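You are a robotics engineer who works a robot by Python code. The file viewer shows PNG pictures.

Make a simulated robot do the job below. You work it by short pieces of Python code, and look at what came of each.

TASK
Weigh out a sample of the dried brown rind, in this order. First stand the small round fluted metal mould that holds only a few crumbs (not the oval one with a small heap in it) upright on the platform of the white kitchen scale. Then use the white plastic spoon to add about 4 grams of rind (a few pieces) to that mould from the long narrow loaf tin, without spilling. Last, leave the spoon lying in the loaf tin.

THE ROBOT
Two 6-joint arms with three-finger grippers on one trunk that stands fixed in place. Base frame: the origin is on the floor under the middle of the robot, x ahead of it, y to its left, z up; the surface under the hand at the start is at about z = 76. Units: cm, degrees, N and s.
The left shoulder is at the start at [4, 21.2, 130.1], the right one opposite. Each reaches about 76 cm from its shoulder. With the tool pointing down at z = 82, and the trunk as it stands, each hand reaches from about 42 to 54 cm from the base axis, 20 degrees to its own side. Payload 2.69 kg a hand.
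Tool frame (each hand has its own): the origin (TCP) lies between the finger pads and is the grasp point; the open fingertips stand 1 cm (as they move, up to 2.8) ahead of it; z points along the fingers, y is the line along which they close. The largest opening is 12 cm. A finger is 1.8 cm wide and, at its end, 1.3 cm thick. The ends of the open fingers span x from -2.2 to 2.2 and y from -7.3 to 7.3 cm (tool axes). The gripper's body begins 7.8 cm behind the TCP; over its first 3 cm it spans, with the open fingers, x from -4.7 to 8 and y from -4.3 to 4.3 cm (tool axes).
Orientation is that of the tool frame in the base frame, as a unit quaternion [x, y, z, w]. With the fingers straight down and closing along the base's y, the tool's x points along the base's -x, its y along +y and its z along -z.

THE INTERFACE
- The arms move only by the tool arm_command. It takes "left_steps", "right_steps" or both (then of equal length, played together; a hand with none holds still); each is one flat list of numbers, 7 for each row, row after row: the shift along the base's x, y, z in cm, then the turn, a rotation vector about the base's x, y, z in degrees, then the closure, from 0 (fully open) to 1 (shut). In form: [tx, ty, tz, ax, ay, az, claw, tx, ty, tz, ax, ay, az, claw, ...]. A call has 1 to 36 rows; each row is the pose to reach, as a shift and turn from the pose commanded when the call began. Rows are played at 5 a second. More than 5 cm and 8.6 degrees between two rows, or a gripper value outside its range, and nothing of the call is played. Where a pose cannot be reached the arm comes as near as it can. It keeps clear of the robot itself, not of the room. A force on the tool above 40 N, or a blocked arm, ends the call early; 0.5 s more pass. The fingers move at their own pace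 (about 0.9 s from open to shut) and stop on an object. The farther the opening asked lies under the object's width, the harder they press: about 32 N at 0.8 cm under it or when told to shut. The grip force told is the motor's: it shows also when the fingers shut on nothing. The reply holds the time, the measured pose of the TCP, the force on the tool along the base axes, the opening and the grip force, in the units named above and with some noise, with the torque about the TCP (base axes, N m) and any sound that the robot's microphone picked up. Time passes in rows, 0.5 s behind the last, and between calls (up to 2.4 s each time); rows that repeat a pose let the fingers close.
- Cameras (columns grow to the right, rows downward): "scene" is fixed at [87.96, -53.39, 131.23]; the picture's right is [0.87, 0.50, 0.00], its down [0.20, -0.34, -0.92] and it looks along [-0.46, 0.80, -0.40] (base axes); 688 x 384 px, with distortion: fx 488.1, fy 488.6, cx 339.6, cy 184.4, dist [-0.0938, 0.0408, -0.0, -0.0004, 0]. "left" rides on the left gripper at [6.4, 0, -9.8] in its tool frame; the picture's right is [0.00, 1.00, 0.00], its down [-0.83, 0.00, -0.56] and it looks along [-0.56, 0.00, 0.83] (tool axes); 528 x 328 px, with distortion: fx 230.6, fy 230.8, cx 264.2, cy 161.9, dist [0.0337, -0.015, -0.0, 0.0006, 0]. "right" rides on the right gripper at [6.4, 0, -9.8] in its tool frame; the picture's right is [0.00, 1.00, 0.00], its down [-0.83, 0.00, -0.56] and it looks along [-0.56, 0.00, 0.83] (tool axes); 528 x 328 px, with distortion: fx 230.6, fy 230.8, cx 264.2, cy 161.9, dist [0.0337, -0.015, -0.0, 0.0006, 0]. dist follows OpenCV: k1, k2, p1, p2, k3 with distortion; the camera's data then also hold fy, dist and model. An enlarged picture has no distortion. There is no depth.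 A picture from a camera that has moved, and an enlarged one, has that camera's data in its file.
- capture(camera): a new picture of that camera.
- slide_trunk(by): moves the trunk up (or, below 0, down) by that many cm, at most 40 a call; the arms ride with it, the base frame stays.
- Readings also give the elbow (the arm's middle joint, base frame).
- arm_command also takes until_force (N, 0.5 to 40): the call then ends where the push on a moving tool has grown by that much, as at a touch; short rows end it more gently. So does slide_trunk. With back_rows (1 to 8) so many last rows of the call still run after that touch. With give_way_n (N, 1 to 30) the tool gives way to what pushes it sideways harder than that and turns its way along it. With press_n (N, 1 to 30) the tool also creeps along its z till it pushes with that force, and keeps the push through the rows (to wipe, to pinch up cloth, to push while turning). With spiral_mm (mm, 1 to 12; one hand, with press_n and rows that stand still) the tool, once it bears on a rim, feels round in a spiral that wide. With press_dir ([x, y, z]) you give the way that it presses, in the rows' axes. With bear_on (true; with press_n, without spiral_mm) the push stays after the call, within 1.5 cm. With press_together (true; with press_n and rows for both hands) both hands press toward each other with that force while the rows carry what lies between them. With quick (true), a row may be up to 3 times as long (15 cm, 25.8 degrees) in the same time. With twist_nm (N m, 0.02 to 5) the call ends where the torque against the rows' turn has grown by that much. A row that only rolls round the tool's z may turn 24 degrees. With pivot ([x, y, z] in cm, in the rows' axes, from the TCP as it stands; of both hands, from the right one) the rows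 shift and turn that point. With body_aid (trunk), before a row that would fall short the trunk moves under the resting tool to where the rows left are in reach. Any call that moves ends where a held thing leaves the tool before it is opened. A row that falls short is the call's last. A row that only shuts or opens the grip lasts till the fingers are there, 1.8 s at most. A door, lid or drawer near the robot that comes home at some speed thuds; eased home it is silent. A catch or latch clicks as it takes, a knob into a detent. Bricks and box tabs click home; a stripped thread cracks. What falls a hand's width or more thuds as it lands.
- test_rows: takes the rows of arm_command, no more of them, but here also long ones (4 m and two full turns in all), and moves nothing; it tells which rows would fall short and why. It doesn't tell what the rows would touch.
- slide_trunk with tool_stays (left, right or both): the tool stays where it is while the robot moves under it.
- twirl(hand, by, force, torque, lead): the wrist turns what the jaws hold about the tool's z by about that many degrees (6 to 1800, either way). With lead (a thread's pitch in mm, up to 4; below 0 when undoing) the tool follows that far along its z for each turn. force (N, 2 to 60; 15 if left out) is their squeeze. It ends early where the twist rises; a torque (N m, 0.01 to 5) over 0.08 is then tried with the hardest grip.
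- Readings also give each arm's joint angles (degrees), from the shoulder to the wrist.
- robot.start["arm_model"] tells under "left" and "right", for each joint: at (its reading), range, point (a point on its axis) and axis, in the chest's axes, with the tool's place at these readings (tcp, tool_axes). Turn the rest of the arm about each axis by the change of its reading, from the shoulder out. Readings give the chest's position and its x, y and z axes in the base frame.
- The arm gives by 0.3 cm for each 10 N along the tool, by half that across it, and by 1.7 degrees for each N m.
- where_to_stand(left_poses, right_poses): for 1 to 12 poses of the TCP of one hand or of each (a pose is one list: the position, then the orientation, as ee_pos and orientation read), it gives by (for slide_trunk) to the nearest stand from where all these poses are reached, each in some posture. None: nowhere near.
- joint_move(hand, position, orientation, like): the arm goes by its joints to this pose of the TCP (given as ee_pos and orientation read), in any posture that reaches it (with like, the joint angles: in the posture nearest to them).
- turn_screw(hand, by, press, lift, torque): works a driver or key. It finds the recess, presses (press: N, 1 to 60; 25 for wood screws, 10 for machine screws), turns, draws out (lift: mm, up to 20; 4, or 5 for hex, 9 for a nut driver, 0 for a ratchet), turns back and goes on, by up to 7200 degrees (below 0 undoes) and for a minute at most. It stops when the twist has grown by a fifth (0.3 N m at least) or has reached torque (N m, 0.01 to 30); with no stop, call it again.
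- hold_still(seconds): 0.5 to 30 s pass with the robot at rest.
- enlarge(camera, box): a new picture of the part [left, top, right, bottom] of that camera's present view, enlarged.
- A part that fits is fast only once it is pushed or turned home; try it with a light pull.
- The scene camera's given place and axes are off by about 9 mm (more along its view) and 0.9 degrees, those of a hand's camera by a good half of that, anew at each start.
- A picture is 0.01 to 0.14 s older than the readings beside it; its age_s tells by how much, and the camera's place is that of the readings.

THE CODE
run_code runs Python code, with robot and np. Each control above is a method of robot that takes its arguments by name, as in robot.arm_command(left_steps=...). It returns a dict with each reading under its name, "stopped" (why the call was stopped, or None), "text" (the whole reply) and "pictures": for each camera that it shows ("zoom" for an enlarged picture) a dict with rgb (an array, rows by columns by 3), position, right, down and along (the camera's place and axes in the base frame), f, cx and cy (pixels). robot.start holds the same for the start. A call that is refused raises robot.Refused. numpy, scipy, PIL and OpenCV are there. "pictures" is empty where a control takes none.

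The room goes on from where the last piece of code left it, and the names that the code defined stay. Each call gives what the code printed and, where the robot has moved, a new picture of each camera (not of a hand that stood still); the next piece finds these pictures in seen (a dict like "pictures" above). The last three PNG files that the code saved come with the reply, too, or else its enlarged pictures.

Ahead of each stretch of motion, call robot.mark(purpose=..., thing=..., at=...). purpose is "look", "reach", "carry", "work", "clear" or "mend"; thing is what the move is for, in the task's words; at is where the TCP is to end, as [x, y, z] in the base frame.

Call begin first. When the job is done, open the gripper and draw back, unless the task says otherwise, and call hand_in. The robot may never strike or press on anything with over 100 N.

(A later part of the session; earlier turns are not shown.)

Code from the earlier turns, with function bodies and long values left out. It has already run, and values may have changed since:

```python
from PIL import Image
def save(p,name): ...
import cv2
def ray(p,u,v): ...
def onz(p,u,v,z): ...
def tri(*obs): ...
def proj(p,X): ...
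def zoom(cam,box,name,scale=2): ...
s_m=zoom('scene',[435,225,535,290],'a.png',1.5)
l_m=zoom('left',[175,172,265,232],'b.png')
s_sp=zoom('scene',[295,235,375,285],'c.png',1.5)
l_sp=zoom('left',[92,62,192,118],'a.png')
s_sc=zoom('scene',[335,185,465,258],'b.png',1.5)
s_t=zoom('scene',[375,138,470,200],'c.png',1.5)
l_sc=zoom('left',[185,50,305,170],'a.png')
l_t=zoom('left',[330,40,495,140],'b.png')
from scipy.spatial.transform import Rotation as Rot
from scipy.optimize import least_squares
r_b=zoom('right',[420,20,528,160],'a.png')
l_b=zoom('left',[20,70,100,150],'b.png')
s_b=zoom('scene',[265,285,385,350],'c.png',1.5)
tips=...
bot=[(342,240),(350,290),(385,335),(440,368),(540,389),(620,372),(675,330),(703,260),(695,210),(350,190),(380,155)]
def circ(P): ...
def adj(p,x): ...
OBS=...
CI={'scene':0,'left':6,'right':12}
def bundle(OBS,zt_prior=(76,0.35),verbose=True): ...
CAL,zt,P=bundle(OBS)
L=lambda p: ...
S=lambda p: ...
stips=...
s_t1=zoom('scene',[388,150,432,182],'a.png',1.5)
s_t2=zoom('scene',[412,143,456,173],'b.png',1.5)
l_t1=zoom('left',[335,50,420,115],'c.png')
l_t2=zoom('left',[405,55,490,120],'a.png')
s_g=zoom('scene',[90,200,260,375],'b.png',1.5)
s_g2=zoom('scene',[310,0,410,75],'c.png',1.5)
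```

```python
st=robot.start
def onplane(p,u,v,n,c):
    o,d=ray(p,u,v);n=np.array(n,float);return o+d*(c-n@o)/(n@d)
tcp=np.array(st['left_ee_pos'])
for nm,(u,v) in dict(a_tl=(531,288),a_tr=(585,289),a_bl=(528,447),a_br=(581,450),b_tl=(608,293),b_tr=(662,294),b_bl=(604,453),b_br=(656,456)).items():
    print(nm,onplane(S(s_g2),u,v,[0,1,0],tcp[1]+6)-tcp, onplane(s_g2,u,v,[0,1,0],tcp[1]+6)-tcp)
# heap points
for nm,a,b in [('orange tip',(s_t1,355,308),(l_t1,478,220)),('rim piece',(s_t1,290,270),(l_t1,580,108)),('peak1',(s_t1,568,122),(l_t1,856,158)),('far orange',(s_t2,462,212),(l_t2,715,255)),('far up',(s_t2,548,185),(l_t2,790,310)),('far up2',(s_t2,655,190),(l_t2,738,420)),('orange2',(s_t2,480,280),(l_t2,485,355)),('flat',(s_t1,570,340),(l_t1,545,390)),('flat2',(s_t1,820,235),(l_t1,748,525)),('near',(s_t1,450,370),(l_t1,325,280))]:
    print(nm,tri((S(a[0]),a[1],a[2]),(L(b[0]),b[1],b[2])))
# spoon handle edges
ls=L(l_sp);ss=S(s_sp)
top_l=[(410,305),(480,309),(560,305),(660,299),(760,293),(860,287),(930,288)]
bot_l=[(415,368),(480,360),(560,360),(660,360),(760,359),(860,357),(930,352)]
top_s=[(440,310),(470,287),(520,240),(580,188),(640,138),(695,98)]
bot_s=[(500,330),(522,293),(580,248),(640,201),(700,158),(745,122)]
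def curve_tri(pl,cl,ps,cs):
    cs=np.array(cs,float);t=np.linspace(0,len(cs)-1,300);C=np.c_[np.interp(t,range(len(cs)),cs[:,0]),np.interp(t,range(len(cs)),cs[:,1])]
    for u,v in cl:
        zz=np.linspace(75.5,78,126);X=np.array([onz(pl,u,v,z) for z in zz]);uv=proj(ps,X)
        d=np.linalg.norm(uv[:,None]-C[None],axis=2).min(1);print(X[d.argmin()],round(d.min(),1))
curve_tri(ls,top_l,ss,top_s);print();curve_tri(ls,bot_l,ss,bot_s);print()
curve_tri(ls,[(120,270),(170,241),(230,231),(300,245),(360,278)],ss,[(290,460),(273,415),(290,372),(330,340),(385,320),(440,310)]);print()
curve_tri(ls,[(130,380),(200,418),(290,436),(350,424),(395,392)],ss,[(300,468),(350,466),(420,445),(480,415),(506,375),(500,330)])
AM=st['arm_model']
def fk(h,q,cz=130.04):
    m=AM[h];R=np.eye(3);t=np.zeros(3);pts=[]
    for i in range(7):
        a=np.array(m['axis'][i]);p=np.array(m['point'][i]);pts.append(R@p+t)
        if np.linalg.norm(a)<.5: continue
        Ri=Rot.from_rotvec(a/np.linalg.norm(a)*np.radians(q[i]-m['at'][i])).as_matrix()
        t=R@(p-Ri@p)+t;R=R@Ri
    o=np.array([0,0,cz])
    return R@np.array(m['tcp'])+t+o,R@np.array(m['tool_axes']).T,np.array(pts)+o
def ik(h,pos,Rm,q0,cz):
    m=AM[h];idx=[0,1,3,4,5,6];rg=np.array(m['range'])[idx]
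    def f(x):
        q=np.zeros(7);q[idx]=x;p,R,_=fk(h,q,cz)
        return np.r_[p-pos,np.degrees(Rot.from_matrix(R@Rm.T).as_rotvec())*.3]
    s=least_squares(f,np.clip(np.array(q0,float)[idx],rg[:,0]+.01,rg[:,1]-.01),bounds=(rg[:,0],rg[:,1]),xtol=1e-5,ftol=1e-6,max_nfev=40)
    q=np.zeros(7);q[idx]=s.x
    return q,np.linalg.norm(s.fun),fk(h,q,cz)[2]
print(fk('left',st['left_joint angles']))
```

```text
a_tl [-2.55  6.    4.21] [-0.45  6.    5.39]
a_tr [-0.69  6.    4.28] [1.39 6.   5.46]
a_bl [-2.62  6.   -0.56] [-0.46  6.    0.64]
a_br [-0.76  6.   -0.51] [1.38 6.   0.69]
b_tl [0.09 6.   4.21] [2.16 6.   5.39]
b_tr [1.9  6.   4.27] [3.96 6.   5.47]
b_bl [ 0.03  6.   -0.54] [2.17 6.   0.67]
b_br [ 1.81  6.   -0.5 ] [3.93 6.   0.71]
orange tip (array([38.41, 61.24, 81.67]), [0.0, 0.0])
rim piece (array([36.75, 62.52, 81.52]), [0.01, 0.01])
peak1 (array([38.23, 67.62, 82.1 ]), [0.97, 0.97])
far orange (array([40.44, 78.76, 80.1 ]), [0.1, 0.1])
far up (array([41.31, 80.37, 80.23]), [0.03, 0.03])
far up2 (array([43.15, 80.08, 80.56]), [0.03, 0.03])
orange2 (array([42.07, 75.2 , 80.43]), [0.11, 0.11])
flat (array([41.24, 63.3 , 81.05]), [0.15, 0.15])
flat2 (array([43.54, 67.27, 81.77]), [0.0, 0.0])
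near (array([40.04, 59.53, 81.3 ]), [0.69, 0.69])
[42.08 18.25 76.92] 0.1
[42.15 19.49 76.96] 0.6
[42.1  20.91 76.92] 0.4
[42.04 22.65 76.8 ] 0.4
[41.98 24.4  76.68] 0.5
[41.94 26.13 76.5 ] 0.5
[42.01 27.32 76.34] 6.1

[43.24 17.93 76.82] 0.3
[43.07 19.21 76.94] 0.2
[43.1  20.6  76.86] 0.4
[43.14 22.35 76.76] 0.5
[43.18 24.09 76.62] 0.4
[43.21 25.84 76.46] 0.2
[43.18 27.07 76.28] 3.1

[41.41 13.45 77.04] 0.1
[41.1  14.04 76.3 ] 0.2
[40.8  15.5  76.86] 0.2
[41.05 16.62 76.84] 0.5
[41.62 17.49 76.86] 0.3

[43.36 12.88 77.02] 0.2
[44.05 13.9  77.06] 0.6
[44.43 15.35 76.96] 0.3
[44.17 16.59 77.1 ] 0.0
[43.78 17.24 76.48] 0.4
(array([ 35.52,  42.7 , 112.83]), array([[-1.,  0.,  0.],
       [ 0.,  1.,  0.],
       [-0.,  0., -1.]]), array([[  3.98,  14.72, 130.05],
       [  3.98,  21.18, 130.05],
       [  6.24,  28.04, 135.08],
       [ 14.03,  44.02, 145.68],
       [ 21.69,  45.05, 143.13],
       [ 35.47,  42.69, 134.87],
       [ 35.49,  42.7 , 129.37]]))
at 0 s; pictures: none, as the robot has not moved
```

```python
def Rv(*v): return Rot.from_rotvec(np.radians(v)).as_matrix()
def quat(R): return Rot.from_matrix(R).as_quat().tolist()
def frame(z,x):
    z=np.array(z,float);z/=np.linalg.norm(z);x=np.array(x,float);x-=z*(x@z);x/=np.linalg.norm(x);return np.stack([x,np.cross(z,x),z],1)
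sd=lambda a:np.sin(np.radians(a)); cd=lambda a:np.cos(np.radians(a))
def SF(head,pitch=0,roll=0): # columns f,l,n
    return Rv(0,0,head)@Rv(0,pitch,0)@Rv(roll,0,0)
def grip(alpha,d,h,z0): # tool pose in the spoon frame
    R=frame([sd(alpha),0,-cd(alpha)],[cd(alpha),0,sd(alpha)]);return np.array([-d,0,h])-z0*R[:,2],R
G1=grip(4,8.0,-.4,2.3);G2=grip(60,10.0,-.6,1.2)
Rr=frame([-sd(60),0,-cd(60)],[-cd(60),0,sd(60)]);GR=(np.array([-.2,0,0])-1.3*Rr[:,2],Rr)
def tool(b,F,G): return np.array(b,float)+F@G[0],F@G[1]
Rm=frame([sd(31),0,-cd(31)],[0,-1,0])
poses=[('pre',(np.array([58.8,31.7,87.2]),Rm)),('mould',(np.array([62.94,31.7,80.4]),Rm)),('place',(np.array([43,40,82.2]),Rm)),
('abovespoon',tool([42.6,15.2,82],SF(-90,0,8),G1)),
('spoon',tool([42.6,15.2,77],SF(-90),G1)),('ho1',tool([45,12,86],SF(-90,0,15),G1)),('ho2',tool([45,12,86],SF(-90,0,15),G2)),
('sw1',tool([60,20,92],SF(-45),G2)),('sw2',tool([66,42,94],SF(0),G2)),('sw3',tool([58,62,92],SF(45),G2)),('tin',tool([42,72,88],SF(83.4),G2)),
('dip',tool([41.9,71,82],SF(83.4,40),G2)),('in',tool([42.4,76,79],SF(83.4,33),G2)),('over',tool([50,40,87],SF(70,0),G2)),('pour',tool([50,39,82],SF(70,55),G2)),
('direct',tool([41.6,69,80],SF(83.4,30),G1))]
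for cz in (118,):
    q=np.array([40,13,0,40,0,-70,90.])
    for n,(p,R) in poses:
        best=min([ik('left',p,R,q0,cz) for q0 in (q,q*[1,1,1,1,1,1,-1])],key=lambda a:round(a[1],1))
        q=best[0];print(n,p,q.round(0),round(best[1],2),'elbow',best[2][3].round(0),'wrist',best[2][5].round(0))
    q=np.array(st['right_joint angles'])
    p,R=tool([45,12,86],SF(-90,0,15),GR)
    for pp in (p-R[:,2]*22,p-R[:,2]*8,p):
        best=min([ik('right',pp,R,q0,cz) for q0 in (q,[30,0,0,70,60,-90,0],[30,0,0,70,-60,-90,0])],key=lambda a:round(a[1],1));q=best[0];print('R',pp,q.round(0),best[1],best[2][3])
print(SF(-90,0,15))
print(robot.where_to_stand(left_poses=[list(p)+quat(R) for n,(p,R) in poses if n in('pre','mould','place','spoon','ho1','ho2','tin','dip','in','over','pour')])['text'])
p,R=poses[-1][1];print(robot.where_to_stand(left_poses=[list(p)+quat(R)])['text'])
```

```text
pre [58.8 31.7 87.2] [ 41.  16.   0.  73.  15. -84.  85.] 0.0 elbow [25. 29. 99.] wrist [ 47.  32. 106.]
mould [62.94 31.7  80.4 ] [ 51.  12.   0.  37.  13. -59.  79.] 0.0 elbow [ 28.  27. 102.] wrist [52. 32. 99.]
place [43.  40.  82.2] [  3.  45.   0. 104.  42. -72. 100.] 0.0 elbow [ 8. 42. 98.] wrist [ 32.  40. 101.]
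abovespoon [42.34 23.36 83.88] [  23.   10.    0.  105.   17. -115.   96.] 1.47 elbow [18. 26. 92.] wrist [ 38.  26. 105.]
spoon [42.6  23.36 78.89] [  27.    6.    0.   88.   11. -115.   92.] 0.0 elbow [20. 24. 93.] wrist [ 43.  25. 101.]
ho1 [44.51 20.16 87.83] [  25.    3.    0.  110.    9. -115.   94.] 1.86 elbow [19. 23. 93.] wrist [ 38.  22. 107.]
ho2 [45.   23.04 86.  ] [ 30.  29.   0.  62.  87. -96.  75.] 0.0 elbow [19. 35. 97.] wrist [42. 42. 97.]
sw1 [52.19 27.81 92.  ] [ 22.  37.   0.  86.  80. -67. 131.] 0.0 elbow [15. 39. 97.] wrist [ 39.  41. 103.]
sw2 [54.96 42.   94.  ] [  16.   44.    0.   97.   38.  -51. -172.] 0.56 elbow [12. 41. 98.] wrist [ 36.  41. 105.]
sw3 [50.19 54.19 92.  ] [  17.   39.    0.   93.   -4.  -67. -132.] 0.0 elbow [13. 40. 97.] wrist [ 37.  41. 103.]
tin [40.73 61.03 88.  ] [  20.   35.    0.   79.  -25.  -85. -107.] 0.0 elbow [15. 38. 96.] wrist [39. 42. 99.]
dip [40.93 62.6  89.1 ] [  44.   47.    0.   53.   17.  -94. -127.] 0.0 elbow [ 20.  43. 106.] wrist [ 40.  55. 110.]
in [41.34 66.8  85.01] [  49.   45.    0.   34.    7.  -74. -130.] 0.0 elbow [ 22.  42. 106.] wrist [ 40.  57. 105.]
over [46.22 29.63 87.  ] [  20.  -17.    0.   89.  -72.  -84. -117.] 0.0 elbow [16. 13. 93.] wrist [40. 12. 98.]
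pour [47.83 33.05 91.04] [  46.   17.    0.   74.   11. -115. -117.] 3.48 elbow [ 26.  30. 101.] wrist [ 48.  33. 111.]
direct [40.9  62.92 85.72] [  63.   53.    0.   12.   34.  -89. -146.] 7.16 elbow [ 21.  44. 112.] wrist [ 35.  63. 108.]
R [41.98 -7.98 97.25] [  27.   13.    0.  105.   76. -100.  115.] 1.6397505980830678e-12 [ 19.58 -27.86  93.93]
R [43.8   4.15 90.49] [ 24. -12.   0.  92.  49. -96. 100.] 1.201924435832553e-11 [ 18.33 -15.33  92.98]
R [44.83 11.07 86.63] [ 25. -21.   0.  77.  40. -85.  91.] 5.029579409051487e-10 [ 18.28 -10.89  94.43]
[[ 0.    0.97 -0.26]
 [-1.    0.   -0.  ]
 [ 0.    0.26  0.97]]
by: None
by: None
at 0 s; pictures: scene
```

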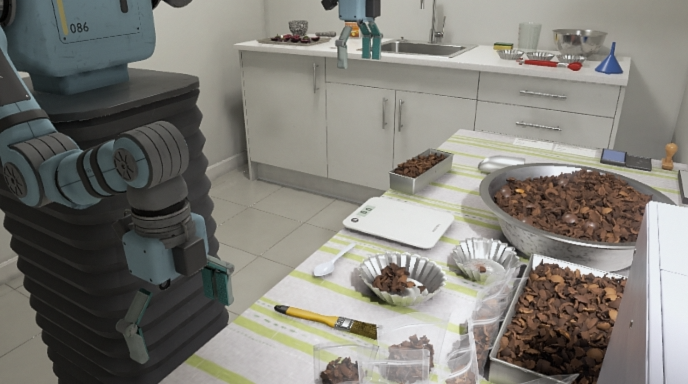

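```python
PQ=lambda pr:list(map(float,pr[0]))+quat(pr[1])
pm=(np.array([62.94,31.7,80.4]),Rm)
print('mould',robot.where_to_stand(left_poses=[PQ(pm)])['text'])
tests=dict(place=(np.array([43,40,82.2]),Rm),spoon=tool([42.6,15.2,77],SF(-90),G1),ho1=tool([50,12,85],SF(-90,0,15),G1),ho2=tool([50,12,85],SF(-90,0,15),G2),
tin=tool([42,72,88],SF(83.4),G2),dip=tool([41.9,71,82],SF(83.4,40),G2),inn=tool([42.4,76,79],SF(83.4,33),G2),
over70=tool([50,41,87],SF(70,5),G2),over50=tool([50,41,87],SF(50,5),G2),over30=tool([50,41,87],SF(30,5),G2),over15=tool([50,41,87],SF(15,5),G2),
pour50=tool([50,40,82],SF(50,50,0),G2),pour30=tool([50,40,82],SF(30,50,0),G2),pour50r=tool([50,40,82],SF(50,35,-60),G2),pour50r2=tool([50,40,82],SF(50,35,60),G2))
for n,pr in tests.items():
    q=min([ik('left',pr[0],pr[1],q0,118) for q0 in ([30,20,0,80,0,-80,90],[30,20,0,80,0,-80,-110])],key=lambda a:round(a[1],1))
    print(n,q[0].round(0),round(q[1],1),q[2][3].round(0),robot.where_to_stand(left_poses=[PQ(pr)])['text'],robot.where_to_stand(left_poses=[PQ(pm),PQ(pr)])['text'])
for b in ([50,12,85],[50,8,85],[48,5,85]):
    pr=tool(b,SF(-90,0,15),GR)
    print(b,robot.where_to_stand(left_poses=[PQ(pm),PQ(tool(b,SF(-90,0,15),G1)),PQ(tool(b,SF(-90,0,15),G2))],right_poses=[PQ(pr)])['text'])
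```

```text
mould by: -30.0
place [  3.  45.   0. 104.  42. -72. 100.] 0.0 [ 8. 42. 98.] by: -10.0 by: -30.0
spoon [  27.    6.    0.   88.   11. -115.   92.] 0.0 [20. 24. 93.] by: -10.0 by: None
ho1 [  35.    1.    0.   92.    5. -113.   92.] 0.0 [23. 22. 96.] by: -10.0 by: None
ho2 [ 49.  24.   0.  29.  75. -96.  58.] 0.0 [ 26.  33. 102.] by: -30.0 by: -30.0
tin [  20.   35.    0.   79.  -25.  -85. -107.] 0.0 [15. 38. 96.] by: -20.0 by: -30.0
dip [  44.   47.    0.   53.   17.  -94. -127.] 0.0 [ 20.  43. 106.] by: -20.0 by: -20.0
inn [  49.   45.    0.   34.    7.  -74. -130.] 0.0 [ 22.  42. 106.] by: None by: None
over70 [  22.  -14.    0.   93.  -64.  -89. -122.] 0.0 [17. 14. 93.] by: -30.0 by: -30.0
over50 [   7.   -7.    0.  118.  -45.  -82. -143.] 0.0 [10. 18. 89.] by: 0.0 by: -30.0
over30 [  -6.   19.    0.  131.  -13.  -79. -142.] 0.0 [ 4. 31. 90.] by: 0.0 by: -20.0
over15 [ -20.   50.    0.  130.    5.  -60. -126.] 0.0 [ 0. 44. 99.] by: 0.0 by: -20.0
pour50 [  33.   25.    0.   97.   22. -115. -130.] 3.1 [21. 34. 97.] by: 0.0 by: None
pour30 [  30.   33.    0.  101.   33. -115. -145.] 2.0 [19. 37. 98.] by: 0.0 by: None
pour50r [  4.  28.   0. 125.  13. -83. -69.] 0.0 [ 8. 35. 92.] by: 0.0 by: -30.0
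pour50r2 [  31.   -7.    0.   89.  -55. -109.  162.] 0.0 [21. 18. 94.] by: -10.0 by: None
[50, 12, 85] by: None
[50, 8, 85] by: None
[48, 5, 85] by: None
at 0 s; pictures: scene
```

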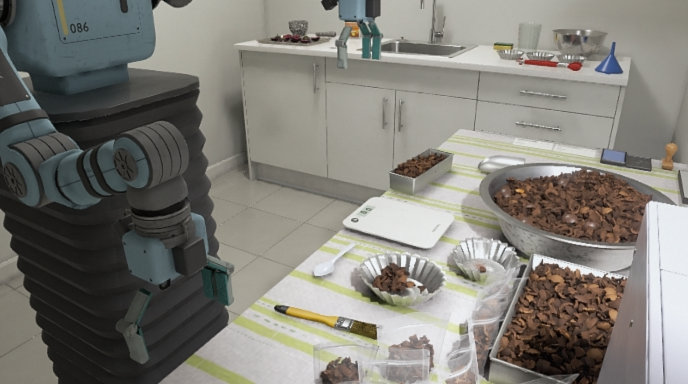

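```python
for dx in (6,7,8,9,10):
    r=robot.test_rows(right_steps=[dx,0,0,0,0,0,0]);print(dx,np.hypot(41.38+dx,17.02).round(1),r['text'])
for dz in (1,2,3,5):
    r=robot.test_rows(right_steps=[0,0,dz,0,0,0,0]);print('dz',dz,ik('right',np.array([45.4,-21.2,91+dz]),np.diag([-1,1,-1.]),st['right_joint angles'],130)[:2],r['text'])
print(r.keys())
```

```text
6 50.3 every row is in reach
7 51.3 every row is in reach
8 52.2 every row is in reach
9 53.2 every row is in reach
10 54.1 right hand would fall short: row 1 (row 1: the arm is stretched; short by 0.5 cm and 0.0 degrees; the last pose is in reach with the trunk moved by -5.0 cm; with body_aid the robot looks for a place from which the rows are in reach)
dz 1 (array([  33.32,   -0.04,    0.  ,   80.24,   -0.04, -113.55,    0.01]), np.float64(2.770416312201043e-09)) every row is in reach
dz 2 (array([  33.87,   -0.04,    0.  ,   81.41,   -0.04, -115.  ,    0.01]), np.float64(0.1886024993880502)) every row is in reach
dz 3 (array([  34.18,   -0.04,    0.  ,   82.17,   -0.05, -115.  ,    0.01]), np.float64(0.8760454979630701)) right hand would fall short: row 1 (row 1: joint 5 at its end (1 is at the shoulder); short by 1.1 cm and 0.0 degrees; the last pose is in reach with the trunk moved by 5.0 cm; with body_aid the robot looks for a place from which the rows are in reach)
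dz 5 (array([  34.71,   -0.05,    0.  ,   83.95,   -0.06, -115.  ,    0.  ]), np.float64(2.2243869714642885)) right hand would fall short: row 1 (row 1: joint 5 at its end (1 is at the shoulder); short by 3.2 cm and 0.0 degrees; the last pose is in reach with the trunk moved by 5.0 cm; with body_aid the robot looks for a place from which the rows are in reach)
dict_keys(['stopped', 'text', 'right hand would fall short', 'pictures'])
at 0 s; pictures: scene
```

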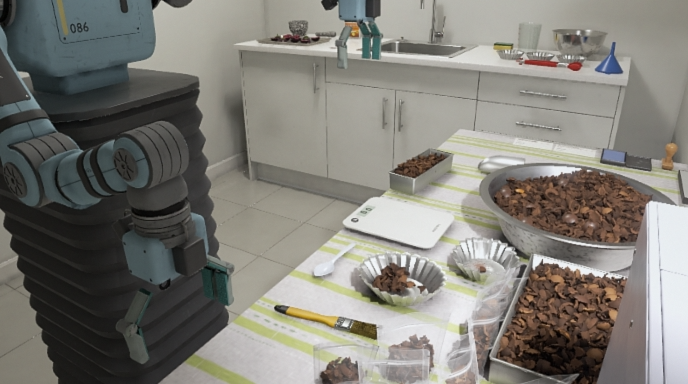

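```python
pre=pm[0]-Rm[:,2]*9
q1=ik('left',pre,Rm,[41,16,0,73,15,-84,85],119)[0];print(pre,q1)
q0=np.array(st['left_joint angles'])
for t in np.linspace(0,1,9):
    p,R,pts=fk('left',q0+(q1-q0)*t);print(p,R[:,2],pts[3])
print(ik('left',pm[0],Rm,q1,119))
pr=st['pictures']['right']
for uv in [(175,133),(215,137),(117,65),(100,45),(352,168),(278,210),(150,170)]: print(uv,onz(pr,*uv,76.5),onz(pr,*uv,78.5))
```

```text
[58.3  31.7  88.11] [ 40.24  15.9    0.    74.45  15.78 -84.29  85.78]
[ 35.52  42.7  112.83] [ 0.  0. -1.] [ 14.03  44.02 145.68]
[ 36.4   47.71 112.44] [ 0.15  0.01 -0.99] [ 10.04  47.81 141.05]
[ 37.29  51.57 110.61] [ 0.27  0.03 -0.96] [  7.48  50.   135.  ]
[ 38.72  53.76 107.59] [ 0.36  0.04 -0.93] [  6.75  50.44 128.25]
[ 41.09  53.84 103.94] [ 0.43  0.05 -0.9 ] [  7.96  49.12 121.64]
[ 44.57  51.57 100.47] [ 0.47  0.05 -0.88] [ 10.91  46.11 116.  ]
[48.99 46.92 98.04] [ 0.49  0.04 -0.87] [ 15.11  41.6  111.98]
[53.82 40.14 97.44] [ 0.5   0.02 -0.86] [ 19.85  35.85 110.05]
[58.3  31.7  99.15] [ 0.52 -0.   -0.86] [ 24.31  29.22 110.32]
(array([ 52.25,  11.95,   0.  ,  33.25,  13.52, -55.69,  77.91]), np.float64(2.6080076869661933e-14), array([[  3.98,  14.72, 119.01],
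       [  3.98,  21.18, 119.01],
       [ 10.79,  23.  , 113.74],
       [ 28.35,  27.25, 103.64],
       [ 35.63,  28.89, 100.38],
       [ 51.58,  31.69,  99.29],
       [ 54.42,  31.7 ,  94.58]]))
(175, 133) [ 51.22 -31.44  76.5 ] [ 50.22 -30.59  78.5 ]
(215, 137) [ 51.71 -26.83  76.5 ] [ 50.66 -26.36  78.5 ]
(117, 65) [ 43.85 -35.55  76.5 ] [ 43.44 -34.37  78.5 ]
(100, 45) [ 42.1  -36.52  76.5 ] [ 41.84 -35.26  78.5 ]
(352, 168) [56.09 -9.62 76.5 ] [ 54.69 -10.56  78.5 ]
(278, 210) [ 63.75 -18.87  76.5 ] [ 61.72 -19.05  78.5 ]
(150, 170) [ 56.58 -35.77  76.5 ] [ 55.14 -34.56  78.5 ]
at 0 s; pictures: none, as the robot has not moved
```

```python
robot.mark(purpose='reach',thing='small round fluted metal mould',at=[62.9,31.7,80.4])
r=robot.joint_move(hand='left',position=(pre+[0,0,11.5]).tolist(),orientation=quat(Rm),like=q1.tolist());print(r['text'])
if r['stopped'] is None:
    r=robot.slide_trunk(by=-11.5);print(r['text'])
last=r
```

```text
time: 3.1
left_ee_pos: [58.27, 31.78, 99.55]
left_orientation: [-0.681, 0.682, -0.189, 0.188]
left_contact_force: [-0.5, -0.4, 0.5]
left_torque: [-0.01, 0.01, -0.04]
left_opening: 11.97
left_gripper_force: 0.0
left_joint angles: [40.5, 16.0, 0.0, 74.9, 15.9, -85.0, 85.9]
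left_elbow: [24.44, 29.46, 110.38]
right_ee_pos: [45.42, -21.12, 91.07]
right_orientation: [0.0, 1.0, 0.0, 0.0]
right_contact_force: [0.7, 0.3, -0.8]
right_torque: [0.01, -0.02, 0.0]
right_opening: 12.0
right_gripper_force: 0.1
right_joint angles: [32.7, 0.0, 0.0, 78.8, -0.1, -111.4, 0.0]
right_elbow: [22.12, -21.29, 106.85]
trunk travel left (down, up): [-42.8, 7.0]
chest position: [0.0, 0.03, 130.05]
chest axes: [[1.0, 0.0, -0.0002], [0.0, 1.0, -0.0003], [0.0002, 0.0003, 1.0]]
time: 5.1
left_ee_pos: [58.36, 31.7, 88.02]
left_orientation: [-0.681, 0.681, -0.191, 0.188]
left_contact_force: [0.1, -0.6, -0.6]
left_torque: [0.03, -0.02, -0.02]
left_opening: 11.97
left_gripper_force: 0.1
left_joint angles: [40.6, 16.0, 0.0, 74.9, 16.0, -85.0, 85.8]
left_elbow: [24.51, 29.44, 98.43]
right_ee_pos: [45.44, -21.24, 79.65]
right_orientation: [0.0, 1.0, 0.0, 0.0]
right_contact_force: [0.4, 0.1, -1.4]
right_torque: [0.0, -0.02, 0.04]
right_opening: 12.0
right_gripper_force: 0.0
right_joint angles: [32.7, 0.0, 0.0, 78.9, 0.0, -111.6, 0.0]
right_elbow: [22.2, -21.18, 95.24]
trunk travel left (down, up): [-31.3, 18.5]
chest position: [0.1, -0.09, 118.56]
chest axes: [[1.0, 0.0, -0.0001], [0.0, 1.0, -0.0001], [0.0001, 0.0001, 1.0]]
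at 5 s; pictures: scene, right, left
```

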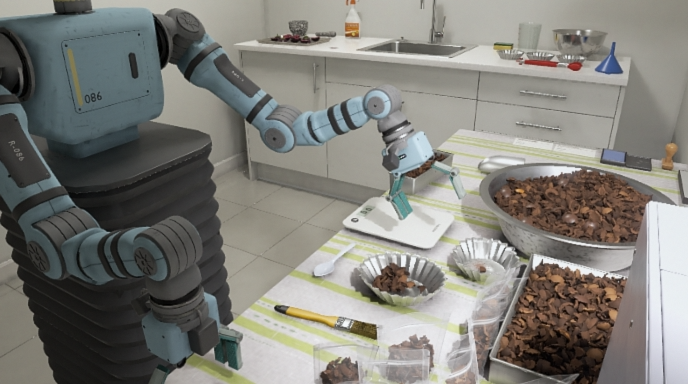

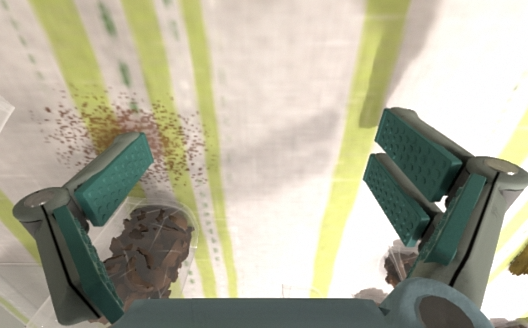

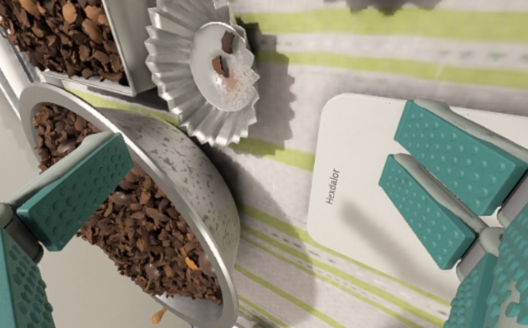

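```python
l2=dict(seen['left'])
l2_m=zoom('left',[130,0,370,160],'a.png')
l2_h=zoom('left',[280,90,500,280],'b.png')
s2_g=zoom('scene',[375,150,480,225],'c.png',1.5)
def draw(p,X,name,col=(255,0,0),img=None,r=2):
    im=(p['rgb'] if img is None else img).copy()
    for u,v in proj(p,X): 
        if abs(u)<5000 and abs(v)<5000: cv2.circle(im,(int(round(u)),int(round(v))),r,col,-1)
    Image.fromarray(im).save(name);return im
ring=lambda c,r,n=60:np.array([[c[0]+r*np.cos(a),c[1]+r*np.sin(a),c[2]] for a in np.linspace(0,2*np.pi,n,endpoint=False)])
draw(L(l2_m),np.r_[ring([70,31.7,79.7],6.9),ring([70,31.7,76.2],4.3)],'a.png')
draw(L(l2_h),[P['H']],'b.png');
```

```text
at 5 s; pictures: c.png, a.png, b.png
```

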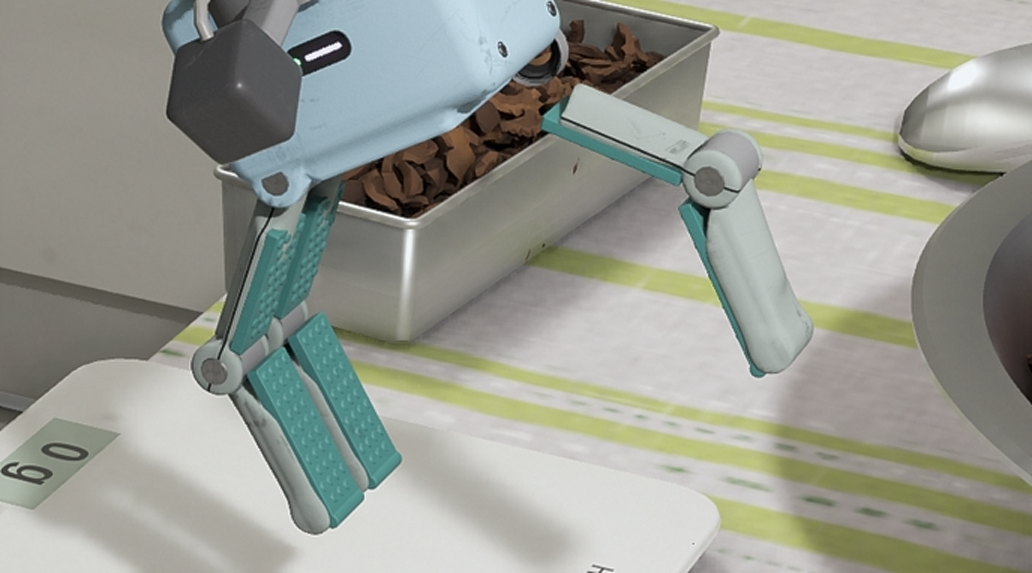

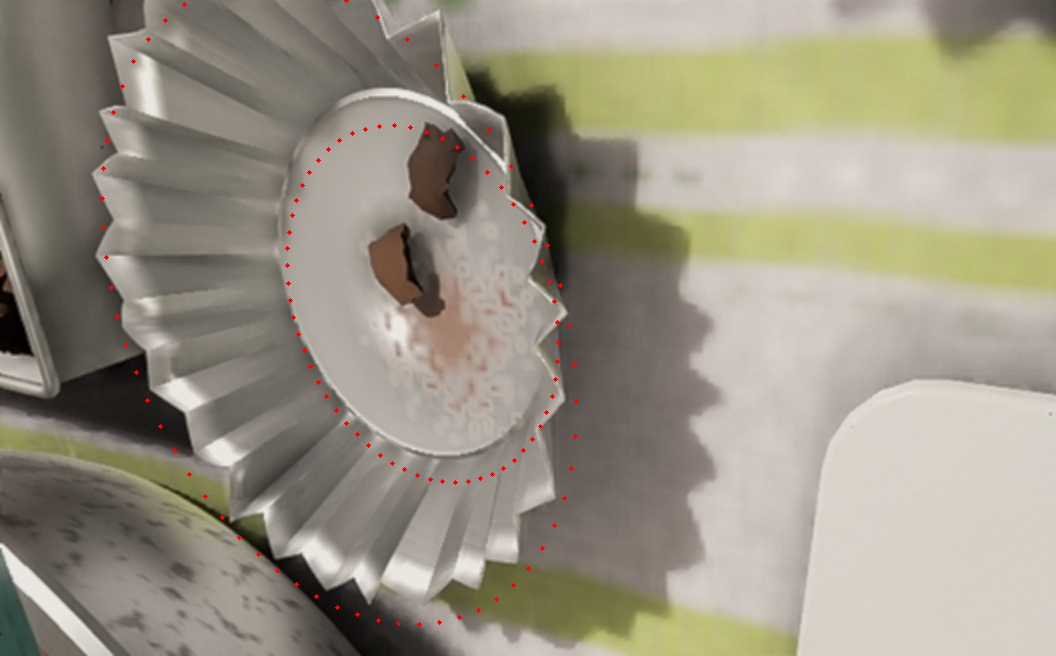

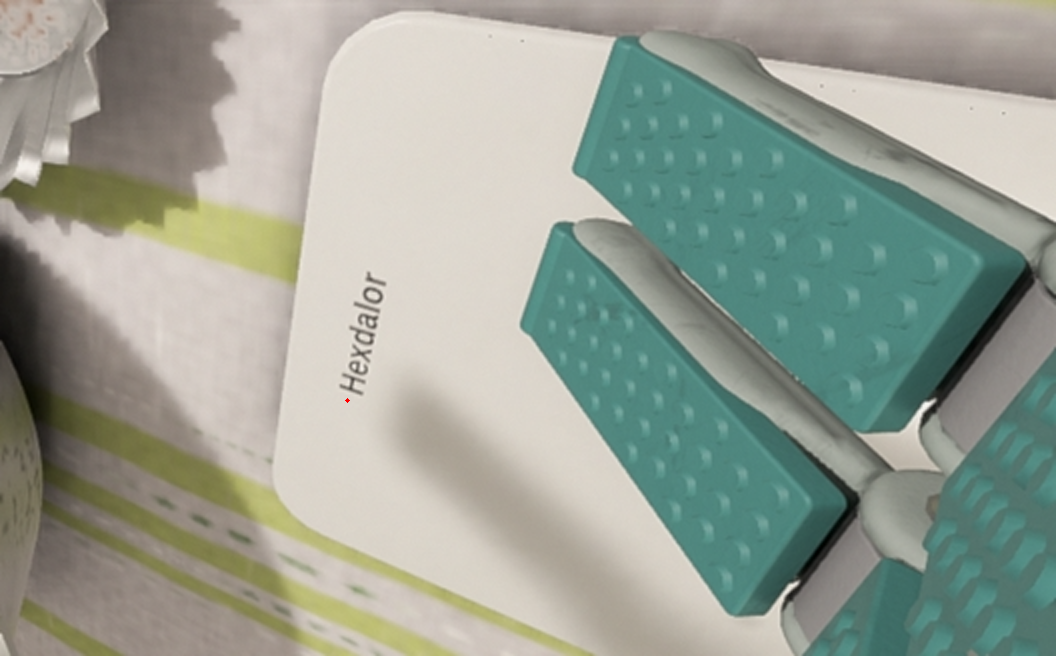

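```python
def pose(r,h): return np.array(r[h+'_ee_pos'],float),Rot.from_quat(r[h+'_orientation']).as_matrix()
def campose(p): # tool pose implied by a hand picture's nominal camera data
    B=np.stack([p['right'],p['down'],p['along']],1)
    a=np.degrees(np.arctan2(.5556,.8314))
    Bt=np.stack([[0,1,0],[-cd(a),0,-sd(a)],[-sd(a),0,cd(a)]],1)
    R=B@Bt.T;return np.array(p['position'])-R@np.array([6.4,0,-9.8]),R
print(campose(l2_h),pose(last,'left'))
OBS['H'][1].append(('left',l2_h,352,386))
OBS['crumb'][1].append(('left',l2_m,395,265))
OBS['crumb2']=(0,[('left',l_m,398,222),('left',l2_m,435,172)])
OBS['r']=(0,[('left',l_sc,508,572),('left',l2_h,376,277),('scene',s_sc,771,366)])
OBS['tipA']=(0,[('left',l_m,425,128),('left',l2_m,545,228),('scene',s_m,222,211)])
del OBS['tipA']
T0=pose(st,'left');T2=pose(last,'left');TR=pose(st,'right')
W=lambda T,x:T[0]+T[1]@np.array(x,float)
zt_=0.92
KN=[('scene',s_g2,528,447,W(T0,[2.2,6,zt_]),.08),('scene',s_g2,656,456,W(T0,[-2.2,6,zt_]),.08),
('scene',s2_g,335,525,W(T2,[2.2,6,zt_]),.08),('scene',s2_g,401,459,W(T2,[-2.2,6,zt_]),.08),('scene',s2_g,752,375,W(T2,[.9,-6,zt_]),.08),
('scene',s_g,694,337,W(TR,[-2.2,6,zt_]),.08),('scene',s_g,618,305,W(TR,[2.2,6,zt_]),.08)]
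Tc=campose(l2_h)
KN+=[('left',l2_h,616,39,W(Tc,[2.2,6,zt_]),.08),('left',l2_h,573,168,W(Tc,[.4,6,zt_]),.08),('left',l2_h,555,224,W(Tc,[-.4,6,zt_]),.08),('left',l2_h,520,324,W(Tc,[-2.2,6,zt_]),.08),
('left',l2,120.5,133,W(campose(l2),[.9,-6,zt_]),.08),('left',l2,133,167,W(campose(l2),[-.9,-6,zt_]),.08)]
Tr=campose(pr)
KN+=[('right',pr,384.5,108.5,W(Tr,[2.2,6,zt_]),.1),('right',pr,363,180,W(Tr,[-2.2,6,zt_]),.1)][:0]
def bundle(OBS,KN,zt_prior=(76,0.35),verbose=True):
    names=list(OBS)
    X0=[tri(*[(p,u,v) for c,p,u,v in OBS[n][1]])[0] for n in names]
    x0=np.r_[np.zeros(18),76,np.ravel(X0)]
    sig=np.r_[[.6,.6,1.0],[.6]*3,[.35,.35,.6],[.35]*3,[.35,.35,.6],[.35]*3]
    def res(x,pr_=False):
        r=list(x[:18]/sig)+[(x[18]-zt_prior[0])/zt_prior[1]]
        for i,n in enumerate(names):
            X=x[19+3*i:22+3*i]
            if OBS[n][0]: r.append((X[2]-x[18])/0.03)
            for c,p,u,v in OBS[n][1]:
                q=adj(p,x[CI[c]:CI[c]+6]); e=(proj(q,X)[0]-[u,v])/p['f']
                r+=list(e/(0.0007 if c=='scene' else 0.003))
        for c,p,u,v,X,s_ in KN:
            q=adj(p,x[CI[c]:CI[c]+6]); e=(proj(q,X)[0]-[u,v])/p['f']*((X-q['position'])@q['along'])
            if pr_: print(c,e)
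            r+=list(e/s_)
        return np.array(r)
    s=least_squares(res,x0,loss='soft_l1',f_scale=2)
    x=s.x
    P={n:x[19+3*i:22+3*i] for i,n in enumerate(names)}
    if verbose:
        res(x,True)
        print('cost',s.cost,'zt',x[18]); [print(c,x[k:k+6]) for c,k in CI.items()]
        for n in names: print(n,P[n])
    return {c:x[k:k+6] for c,k in CI.items()},x[18],P
print('right pads nominal',proj(pr,[W(Tr,[2.2,6,.92]),W(Tr,[-2.2,6,.92]),W(Tr,[.9,-6,.92])]))
print('left pads nominal',proj(l2,[W(campose(l2),[2.2,6,.92]),W(campose(l2),[-2.2,6,.92]),W(campose(l2),[.9,-6,.92])]))
CAL,zt,P=bundle(OBS,[k for k in KN if k[0]=='scene'])
```

```text
(array([58.34, 31.65, 88.11]), array([[-0.01, -0.86,  0.52],
       [-1.  ,  0.01, -0.  ],
       [-0.  , -0.52, -0.86]])) (array([58.36, 31.7 , 88.02]), array([[-0.  , -0.86,  0.52],
       [-1.  , -0.  , -0.  ],
       [ 0.  , -0.52, -0.86]]))
right pads nominal [[388.53 110.81]
 [365.95 182.16]
 [147.78 135.04]]
left pads nominal [[388.5  110.79]
 [365.95 182.13]
 [147.8  135.  ]]
scene [-0.02 -0.04]
scene [-0.03  0.01]
scene [ 0.11 -0.03]
scene [0.08 0.01]
scene [-0.05  0.07]
scene [ 0.02 -0.01]
scene [-0.01 -0.02]
cost 12.103067473877964 zt 75.95890725644226
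scene [ 0.18 -0.13  1.14 -0.61 -0.95  0.38]
left [ 0.05 -0.07  1.62  0.04  0.49  0.4 ]
right [-0.19  0.37  0.05 -0.17 -0.08  0.15]
g1 [42.42 -1.97 75.96]
g2 [44.26 -1.98 75.96]
g3 [45.86 -1.92 75.96]
g4 [47.68 -1.83 75.96]
hole [42.68  1.33 76.87]
riv [53.73  3.94 76.95]
sp_tip [43.05 12.33 76.96]
sp_end [43.06 27.55 76.2 ]
sp_mark [43.01 17.59 76.56]
g5 [47.82 25.57 75.96]
g6 [44.98 28.56 75.96]
g7 [43.97 28.54 75.96]
crumb [70.28 30.82 76.55]
tinA [36.92 57.57 80.74]
tinB [44.68 56.55 80.76]
tinC [39.64 80.74 80.64]
T [39.39 34.39 77.99]
d1 [38.21 36.89 77.78]
d2 [38.17 42.86 77.77]
d3 [40.52 42.86 77.82]
d4 [40.6  36.88 77.78]
spot [46.72 44.63 77.74]
H [56.99 41.77 77.79]
crumb2 [69.04 28.78 76.29]
r [56.94 38.06 77.74]
at 5 s; pictures: none, as the robot has not moved
```

```python
CAL,zt,P=bundle(OBS,KN)
tips2=[(108,38),(101,108),(93,173),(97,256),(124,328),(150,388),(193,453),(230,520),(277,561),(330,590),(369,603),(428,600),(477,588),(517,562),(555,498),(564,399),(567,312),(546,228),(503,113),(441,11)]
bot2=[(390,90),(335,103),(297,150),(280,230),(293,320),(335,400),(400,449),(450,456),(500,440)]
for z in (76.1,76.3): print('bot',z,circ([onz(L(l_m),u,v,z) for u,v in bot]),circ([onz(L(l2_m),u,v,z) for u,v in bot2]))
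for z in (79.3,79.6,79.9): print('rim',z,circ([onz(L(l_m),u,v,z) for u,v in tips]),circ([onz(S(s_m),u,v,z) for u,v in stips]),circ([onz(L(l2_m),u,v,z) for u,v in tips2]))
for uv in [(441,11),(447,101),(503,113),(508,196),(546,228),(531,278),(567,312),(537,347),(564,399),(535,430),(555,498),(517,512)]: print(uv,onz(L(l2_m),*uv,79.6))
```

```text
scene [-0.04 -0.06]
scene [-0.04 -0.01]
scene [ 0.1  -0.02]
scene [0.06 0.01]
scene [-0.05  0.08]
scene [ 0.02 -0.01]
scene [-0.02 -0.02]
left [ 0.02 -0.02]
left [-0.03  0.07]
left [-0.02  0.02]
left [-0.03  0.07]
left [ 0.01 -0.06]
left [ 0.05 -0.05]
cost 14.82680784323723 zt 75.91210780764305
scene [ 0.04 -0.1   1.23 -0.6  -0.86  0.34]
left [0.14 0.   1.84 0.15 0.37 0.5 ]
right [-0.13  0.33  0.06 -0.15 -0.06  0.14]
g1 [42.39 -1.9  75.91]
g2 [44.22 -1.9  75.91]
g3 [45.82 -1.85 75.91]
g4 [47.64 -1.76 75.91]
hole [42.64  1.42 76.81]
riv [53.69  4.01 76.9 ]
sp_tip [43.03 12.41 76.91]
sp_end [43.06 27.61 76.18]
sp_mark [42.99 17.66 76.52]
g5 [47.81 25.64 75.92]
g6 [44.98 28.63 75.91]
g7 [43.97 28.61 75.91]
crumb [70.24 30.91 76.49]
tinA [37.02 57.52 80.79]
tinB [44.75 56.49 80.81]
tinC [39.8  80.5  80.76]
T [39.42 34.43 77.98]
d1 [38.25 36.93 77.77]
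d2 [38.22 42.88 77.78]
d3 [40.57 42.88 77.83]
d4 [40.63 36.91 77.78]
spot [46.75 44.63 77.75]
H [57.01 41.77 77.81]
crumb2 [68.76 28.86 76.5 ]
r [56.96 38.1  77.75]
bot 76.1 (array([70.16, 31.49]), np.float64(4.27), np.float64(0.06)) (array([70.32, 31.61]), np.float64(4.22), np.float64(0.06))
bot 76.3 (array([69.99, 31.54]), np.float64(4.25), np.float64(0.06)) (array([70.15, 31.55]), np.float64(4.17), np.float64(0.06))
rim 79.3 (array([70.38, 31.42]), np.float64(6.86), np.float64(0.18)) (array([70.23, 32.05]), np.float64(6.84), np.float64(0.24)) (array([70.42, 31.71]), np.float64(6.89), np.float64(0.17))
rim 79.6 (array([70.09, 31.5 ]), np.float64(6.81), np.float64(0.18)) (array([70.33, 31.56]), np.float64(6.8), np.float64(0.24)) (array([70.1 , 31.61]), np.float64(6.76), np.float64(0.17))
rim 79.9 (array([69.8 , 31.58]), np.float64(6.76), np.float64(0.18)) (array([70.43, 31.07]), np.float64(6.76), np.float64(0.24)) (array([69.79, 31.51]), np.float64(6.63), np.float64(0.17))
(441, 11) [65.88 26.   79.6 ]
(447, 101) [65.9 27.3 79.6]
(503, 113) [64.72 27.46 79.6 ]
(508, 196) [64.7  28.74 79.6 ]
(546, 228) [63.92 29.21 79.6 ]
(531, 278) [64.28 30.08 79.6 ]
(567, 312) [63.51 30.6  79.6 ]
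(537, 347) [64.2  31.32 79.6 ]
(564, 399) [63.62 32.23 79.6 ]
(535, 430) [64.32 32.97 79.6 ]
(555, 498) [63.89 34.34 79.6 ]
(517, 512) [64.87 34.87 79.6 ]
at 5 s; pictures: none, as the robot has not moved
```

```python
from scipy.spatial.transform import Slerp
claw={'left':0.,'right':0.}
def rows_of(h,seq):
    p0,R0=pose(last,h);out=[]
    for p,R,c in seq: out+=list(np.array(p)-p0)+list(np.degrees(Rot.from_matrix(R@R0.T).as_rotvec()))+[c]
    return [float(x) for x in out]
def seg(a,b,n,c0,c1=None,ease=True,cf=1.0):
    c1=c0 if c1 is None else c1;s=Slerp([0,1],Rot.from_matrix([a[1],b[1]]));o=[]
    for i in range(1,n+1):
        t=i/n;u=(0.5*t+0.5*t*t*(3-2*t)) if ease else t
        o.append((a[0]+(b[0]-a[0])*u,s(min(u,1)).as_matrix(),c0+(c1-c0)*min(1,t/cf)))
    return o
def brief(r,hs=('left',)):
    print('t',r['time'],'stopped:',r['stopped'],'chest',r['chest position'][2])
    for h in hs: print(' ',h,r[h+'_ee_pos'],'F',r[h+'_contact_force'],'T',r[h+'_torque'],'open',r[h+'_opening'],'grip',r[h+'_gripper_force'],'q',r[h+'_joint angles'])
    for k in r:
        if k not in st and k!='pictures': print('  ',k,':',r[k])
def play(left=None,right=None,test=True,**kw):
    global last
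    a={}
    if left: a['left_steps']=rows_of('left',left)
    if right: a['right_steps']=rows_of('right',right)
    if test:
        t=robot.test_rows(**a)['text']
        if 'every row is in reach' not in t: raise Exception(t)
    r=robot.arm_command(**a,**kw);last=r
    if left: claw['left']=left[-1][2]
    if right: claw['right']=right[-1][2]
    brief(r,[h for h,s in (('left',left),('right',right)) if s]);return r
op=lambda w:1-w/12
Rm=frame([sd(30),0,-cd(30)],[0,-1,0])
pm=(np.array([63.95,31.45,79.55])-.7*Rm[:,2],Rm)
cur=pose(last,'left')
r=play(left=seg(cur,pm,12,0,op(2.6),cf=.35),until_force=4)
a=zoom('scene',[415,195,535,290],'a.png',1.5)
```

```text
t 9.5 stopped: None chest 118.56
  left [63.71, 31.31, 80.21] F [-0.2, -0.5, -0.4] T [-0.01, -0.02, 0.01] open 2.57 grip 0.1 q [58.0, 11.2, 0.0, 22.7, 12.4, -51.8, 76.9]
   left joints allow a turn about the tool's z of : [250.0, -100.0]
at 9 s; pictures: scene, left, a.png
```

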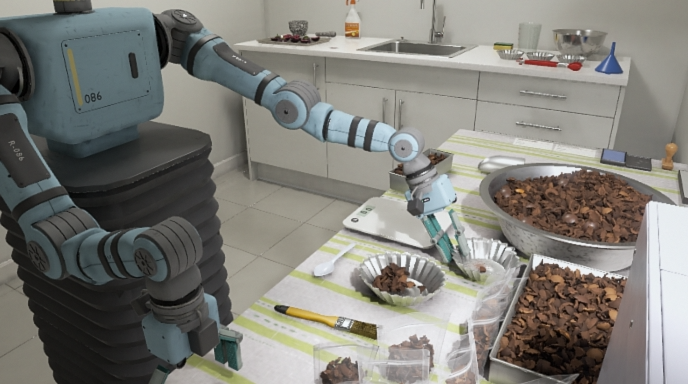

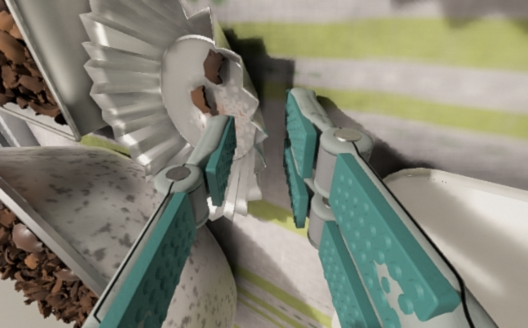

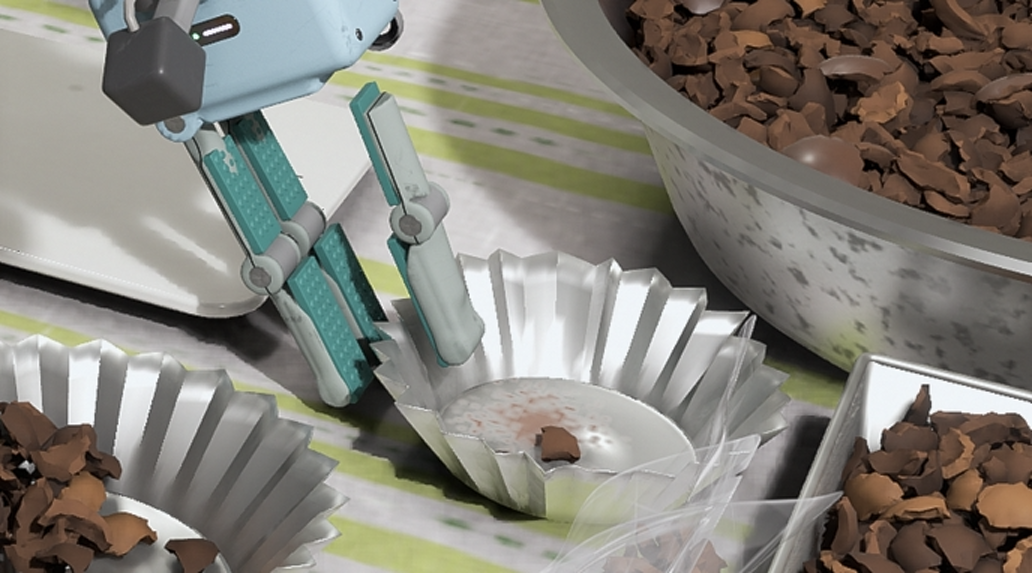

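```python
s_fing26=a;T_f26=pose(last,'left');l_fing26=dict(seen['left'])
cur=pose(last,'left')
r=play(left=[(cur[0],cur[1],c) for c in (op(1.6),op(.8),1,1)])
a=zoom('scene',[415,195,535,290],'a.png',1.5)
```

```text
t 10.9 stopped: None chest 118.56
  left [63.7, 31.28, 80.26] F [-0.1, -1.2, 1.2] T [0.07, -0.11, 0.01] open 0.62 grip 31.5 q [57.4, 11.2, 0.0, 24.0, 12.3, -52.2, 77.1]
   left_mean force : [0.2, -0.01, 0.7]
   right_mean force : [0.16, -0.07, 0.0]
   left joints allow a turn about the tool's z of : [250.0, -100.0]
at 11 s; pictures: scene, left, a.png
```

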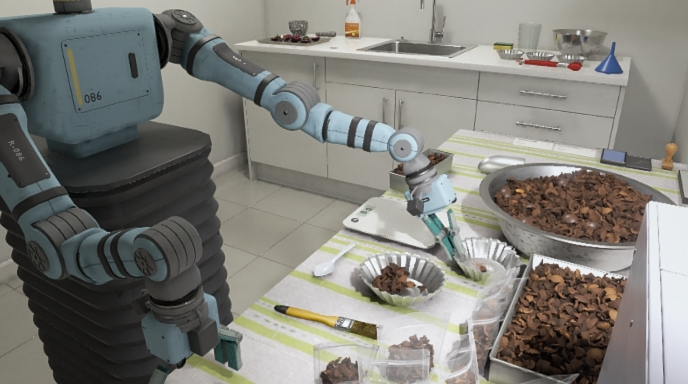

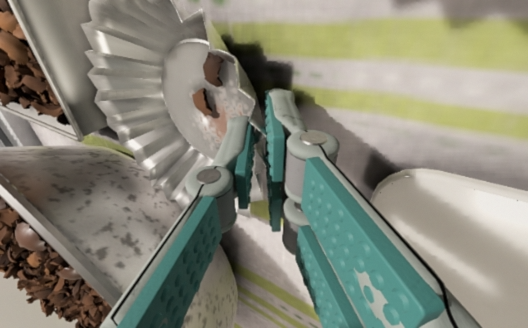

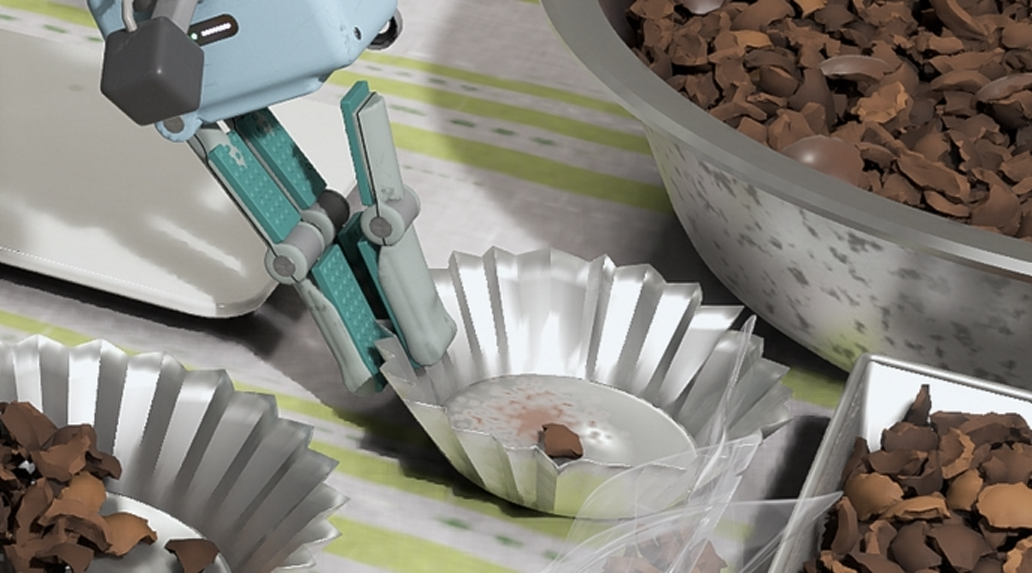

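```python
from scipy.interpolate import CubicSpline,PchipInterpolator
l0=L(st['pictures']['left']);s0=S(st['pictures']['scene'])
for z in (84,85,86,87): print(z,circ([onz(l0,u,v,z) for u,v in [(222,255),(245,217),(305,199),(360,211),(387,247),(360,289),(305,301),(250,292)]]),circ([onz(s0,u,v,z) for u,v in [(479,188),(500,168),(545,162),(610,171),(660,192),(500,217),(550,238),(600,246)]]))
def curve(ps,n):
    ps=np.array(ps,float);s=np.r_[0,np.cumsum(np.linalg.norm(np.diff(ps,axis=0),axis=1))];f=PchipInterpolator(s,ps)
    t=np.arange(1,n+1)/n;u=.25*t+.75*t*t*(3-2*t);return f(u*s[-1])
cur=pose(last,'left');Rg=cur[1]
path=curve([cur[0],[62.9,31.3,83.2],[59.5,31.6,85],[50,35.5,85],[44.5,39.2,84.2],[43.5,39.7,82.9]],20)
robot.mark(purpose='carry',thing='small round fluted metal mould',at=[43.5,39.7,82.1])
r=play(left=[(p,Rg,1) for p in path])
a=zoom('scene',[335,170,465,258],'a.png',1.5)
```

```text
84 (array([86.57, 53.4 ]), np.float64(21.88), np.float64(0.6)) (array([83.26, 57.8 ]), np.float64(21.66), np.float64(0.23))
85 (array([85.05, 53.11]), np.float64(21.29), np.float64(0.58)) (array([83.35, 55.45]), np.float64(21.2), np.float64(0.23))
86 (array([83.52, 52.83]), np.float64(20.7), np.float64(0.56)) (array([83.44, 53.09]), np.float64(20.73), np.float64(0.22))
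87 (array([82.  , 52.54]), np.float64(20.11), np.float64(0.55)) (array([83.53, 50.74]), np.float64(20.27), np.float64(0.22))
t 15.4 stopped: None chest 118.56
  left [43.41, 39.69, 82.92] F [0.8, 0.1, 0.7] T [-0.01, 0.0, 0.02] open 0.62 grip 30.8 q [5.3, 43.9, 0.0, 103.2, 40.6, -75.2, 99.5]
   left joints allow a turn about the tool's z of : [270.0, -70.0]
at 15 s; pictures: scene, left, a.png
```

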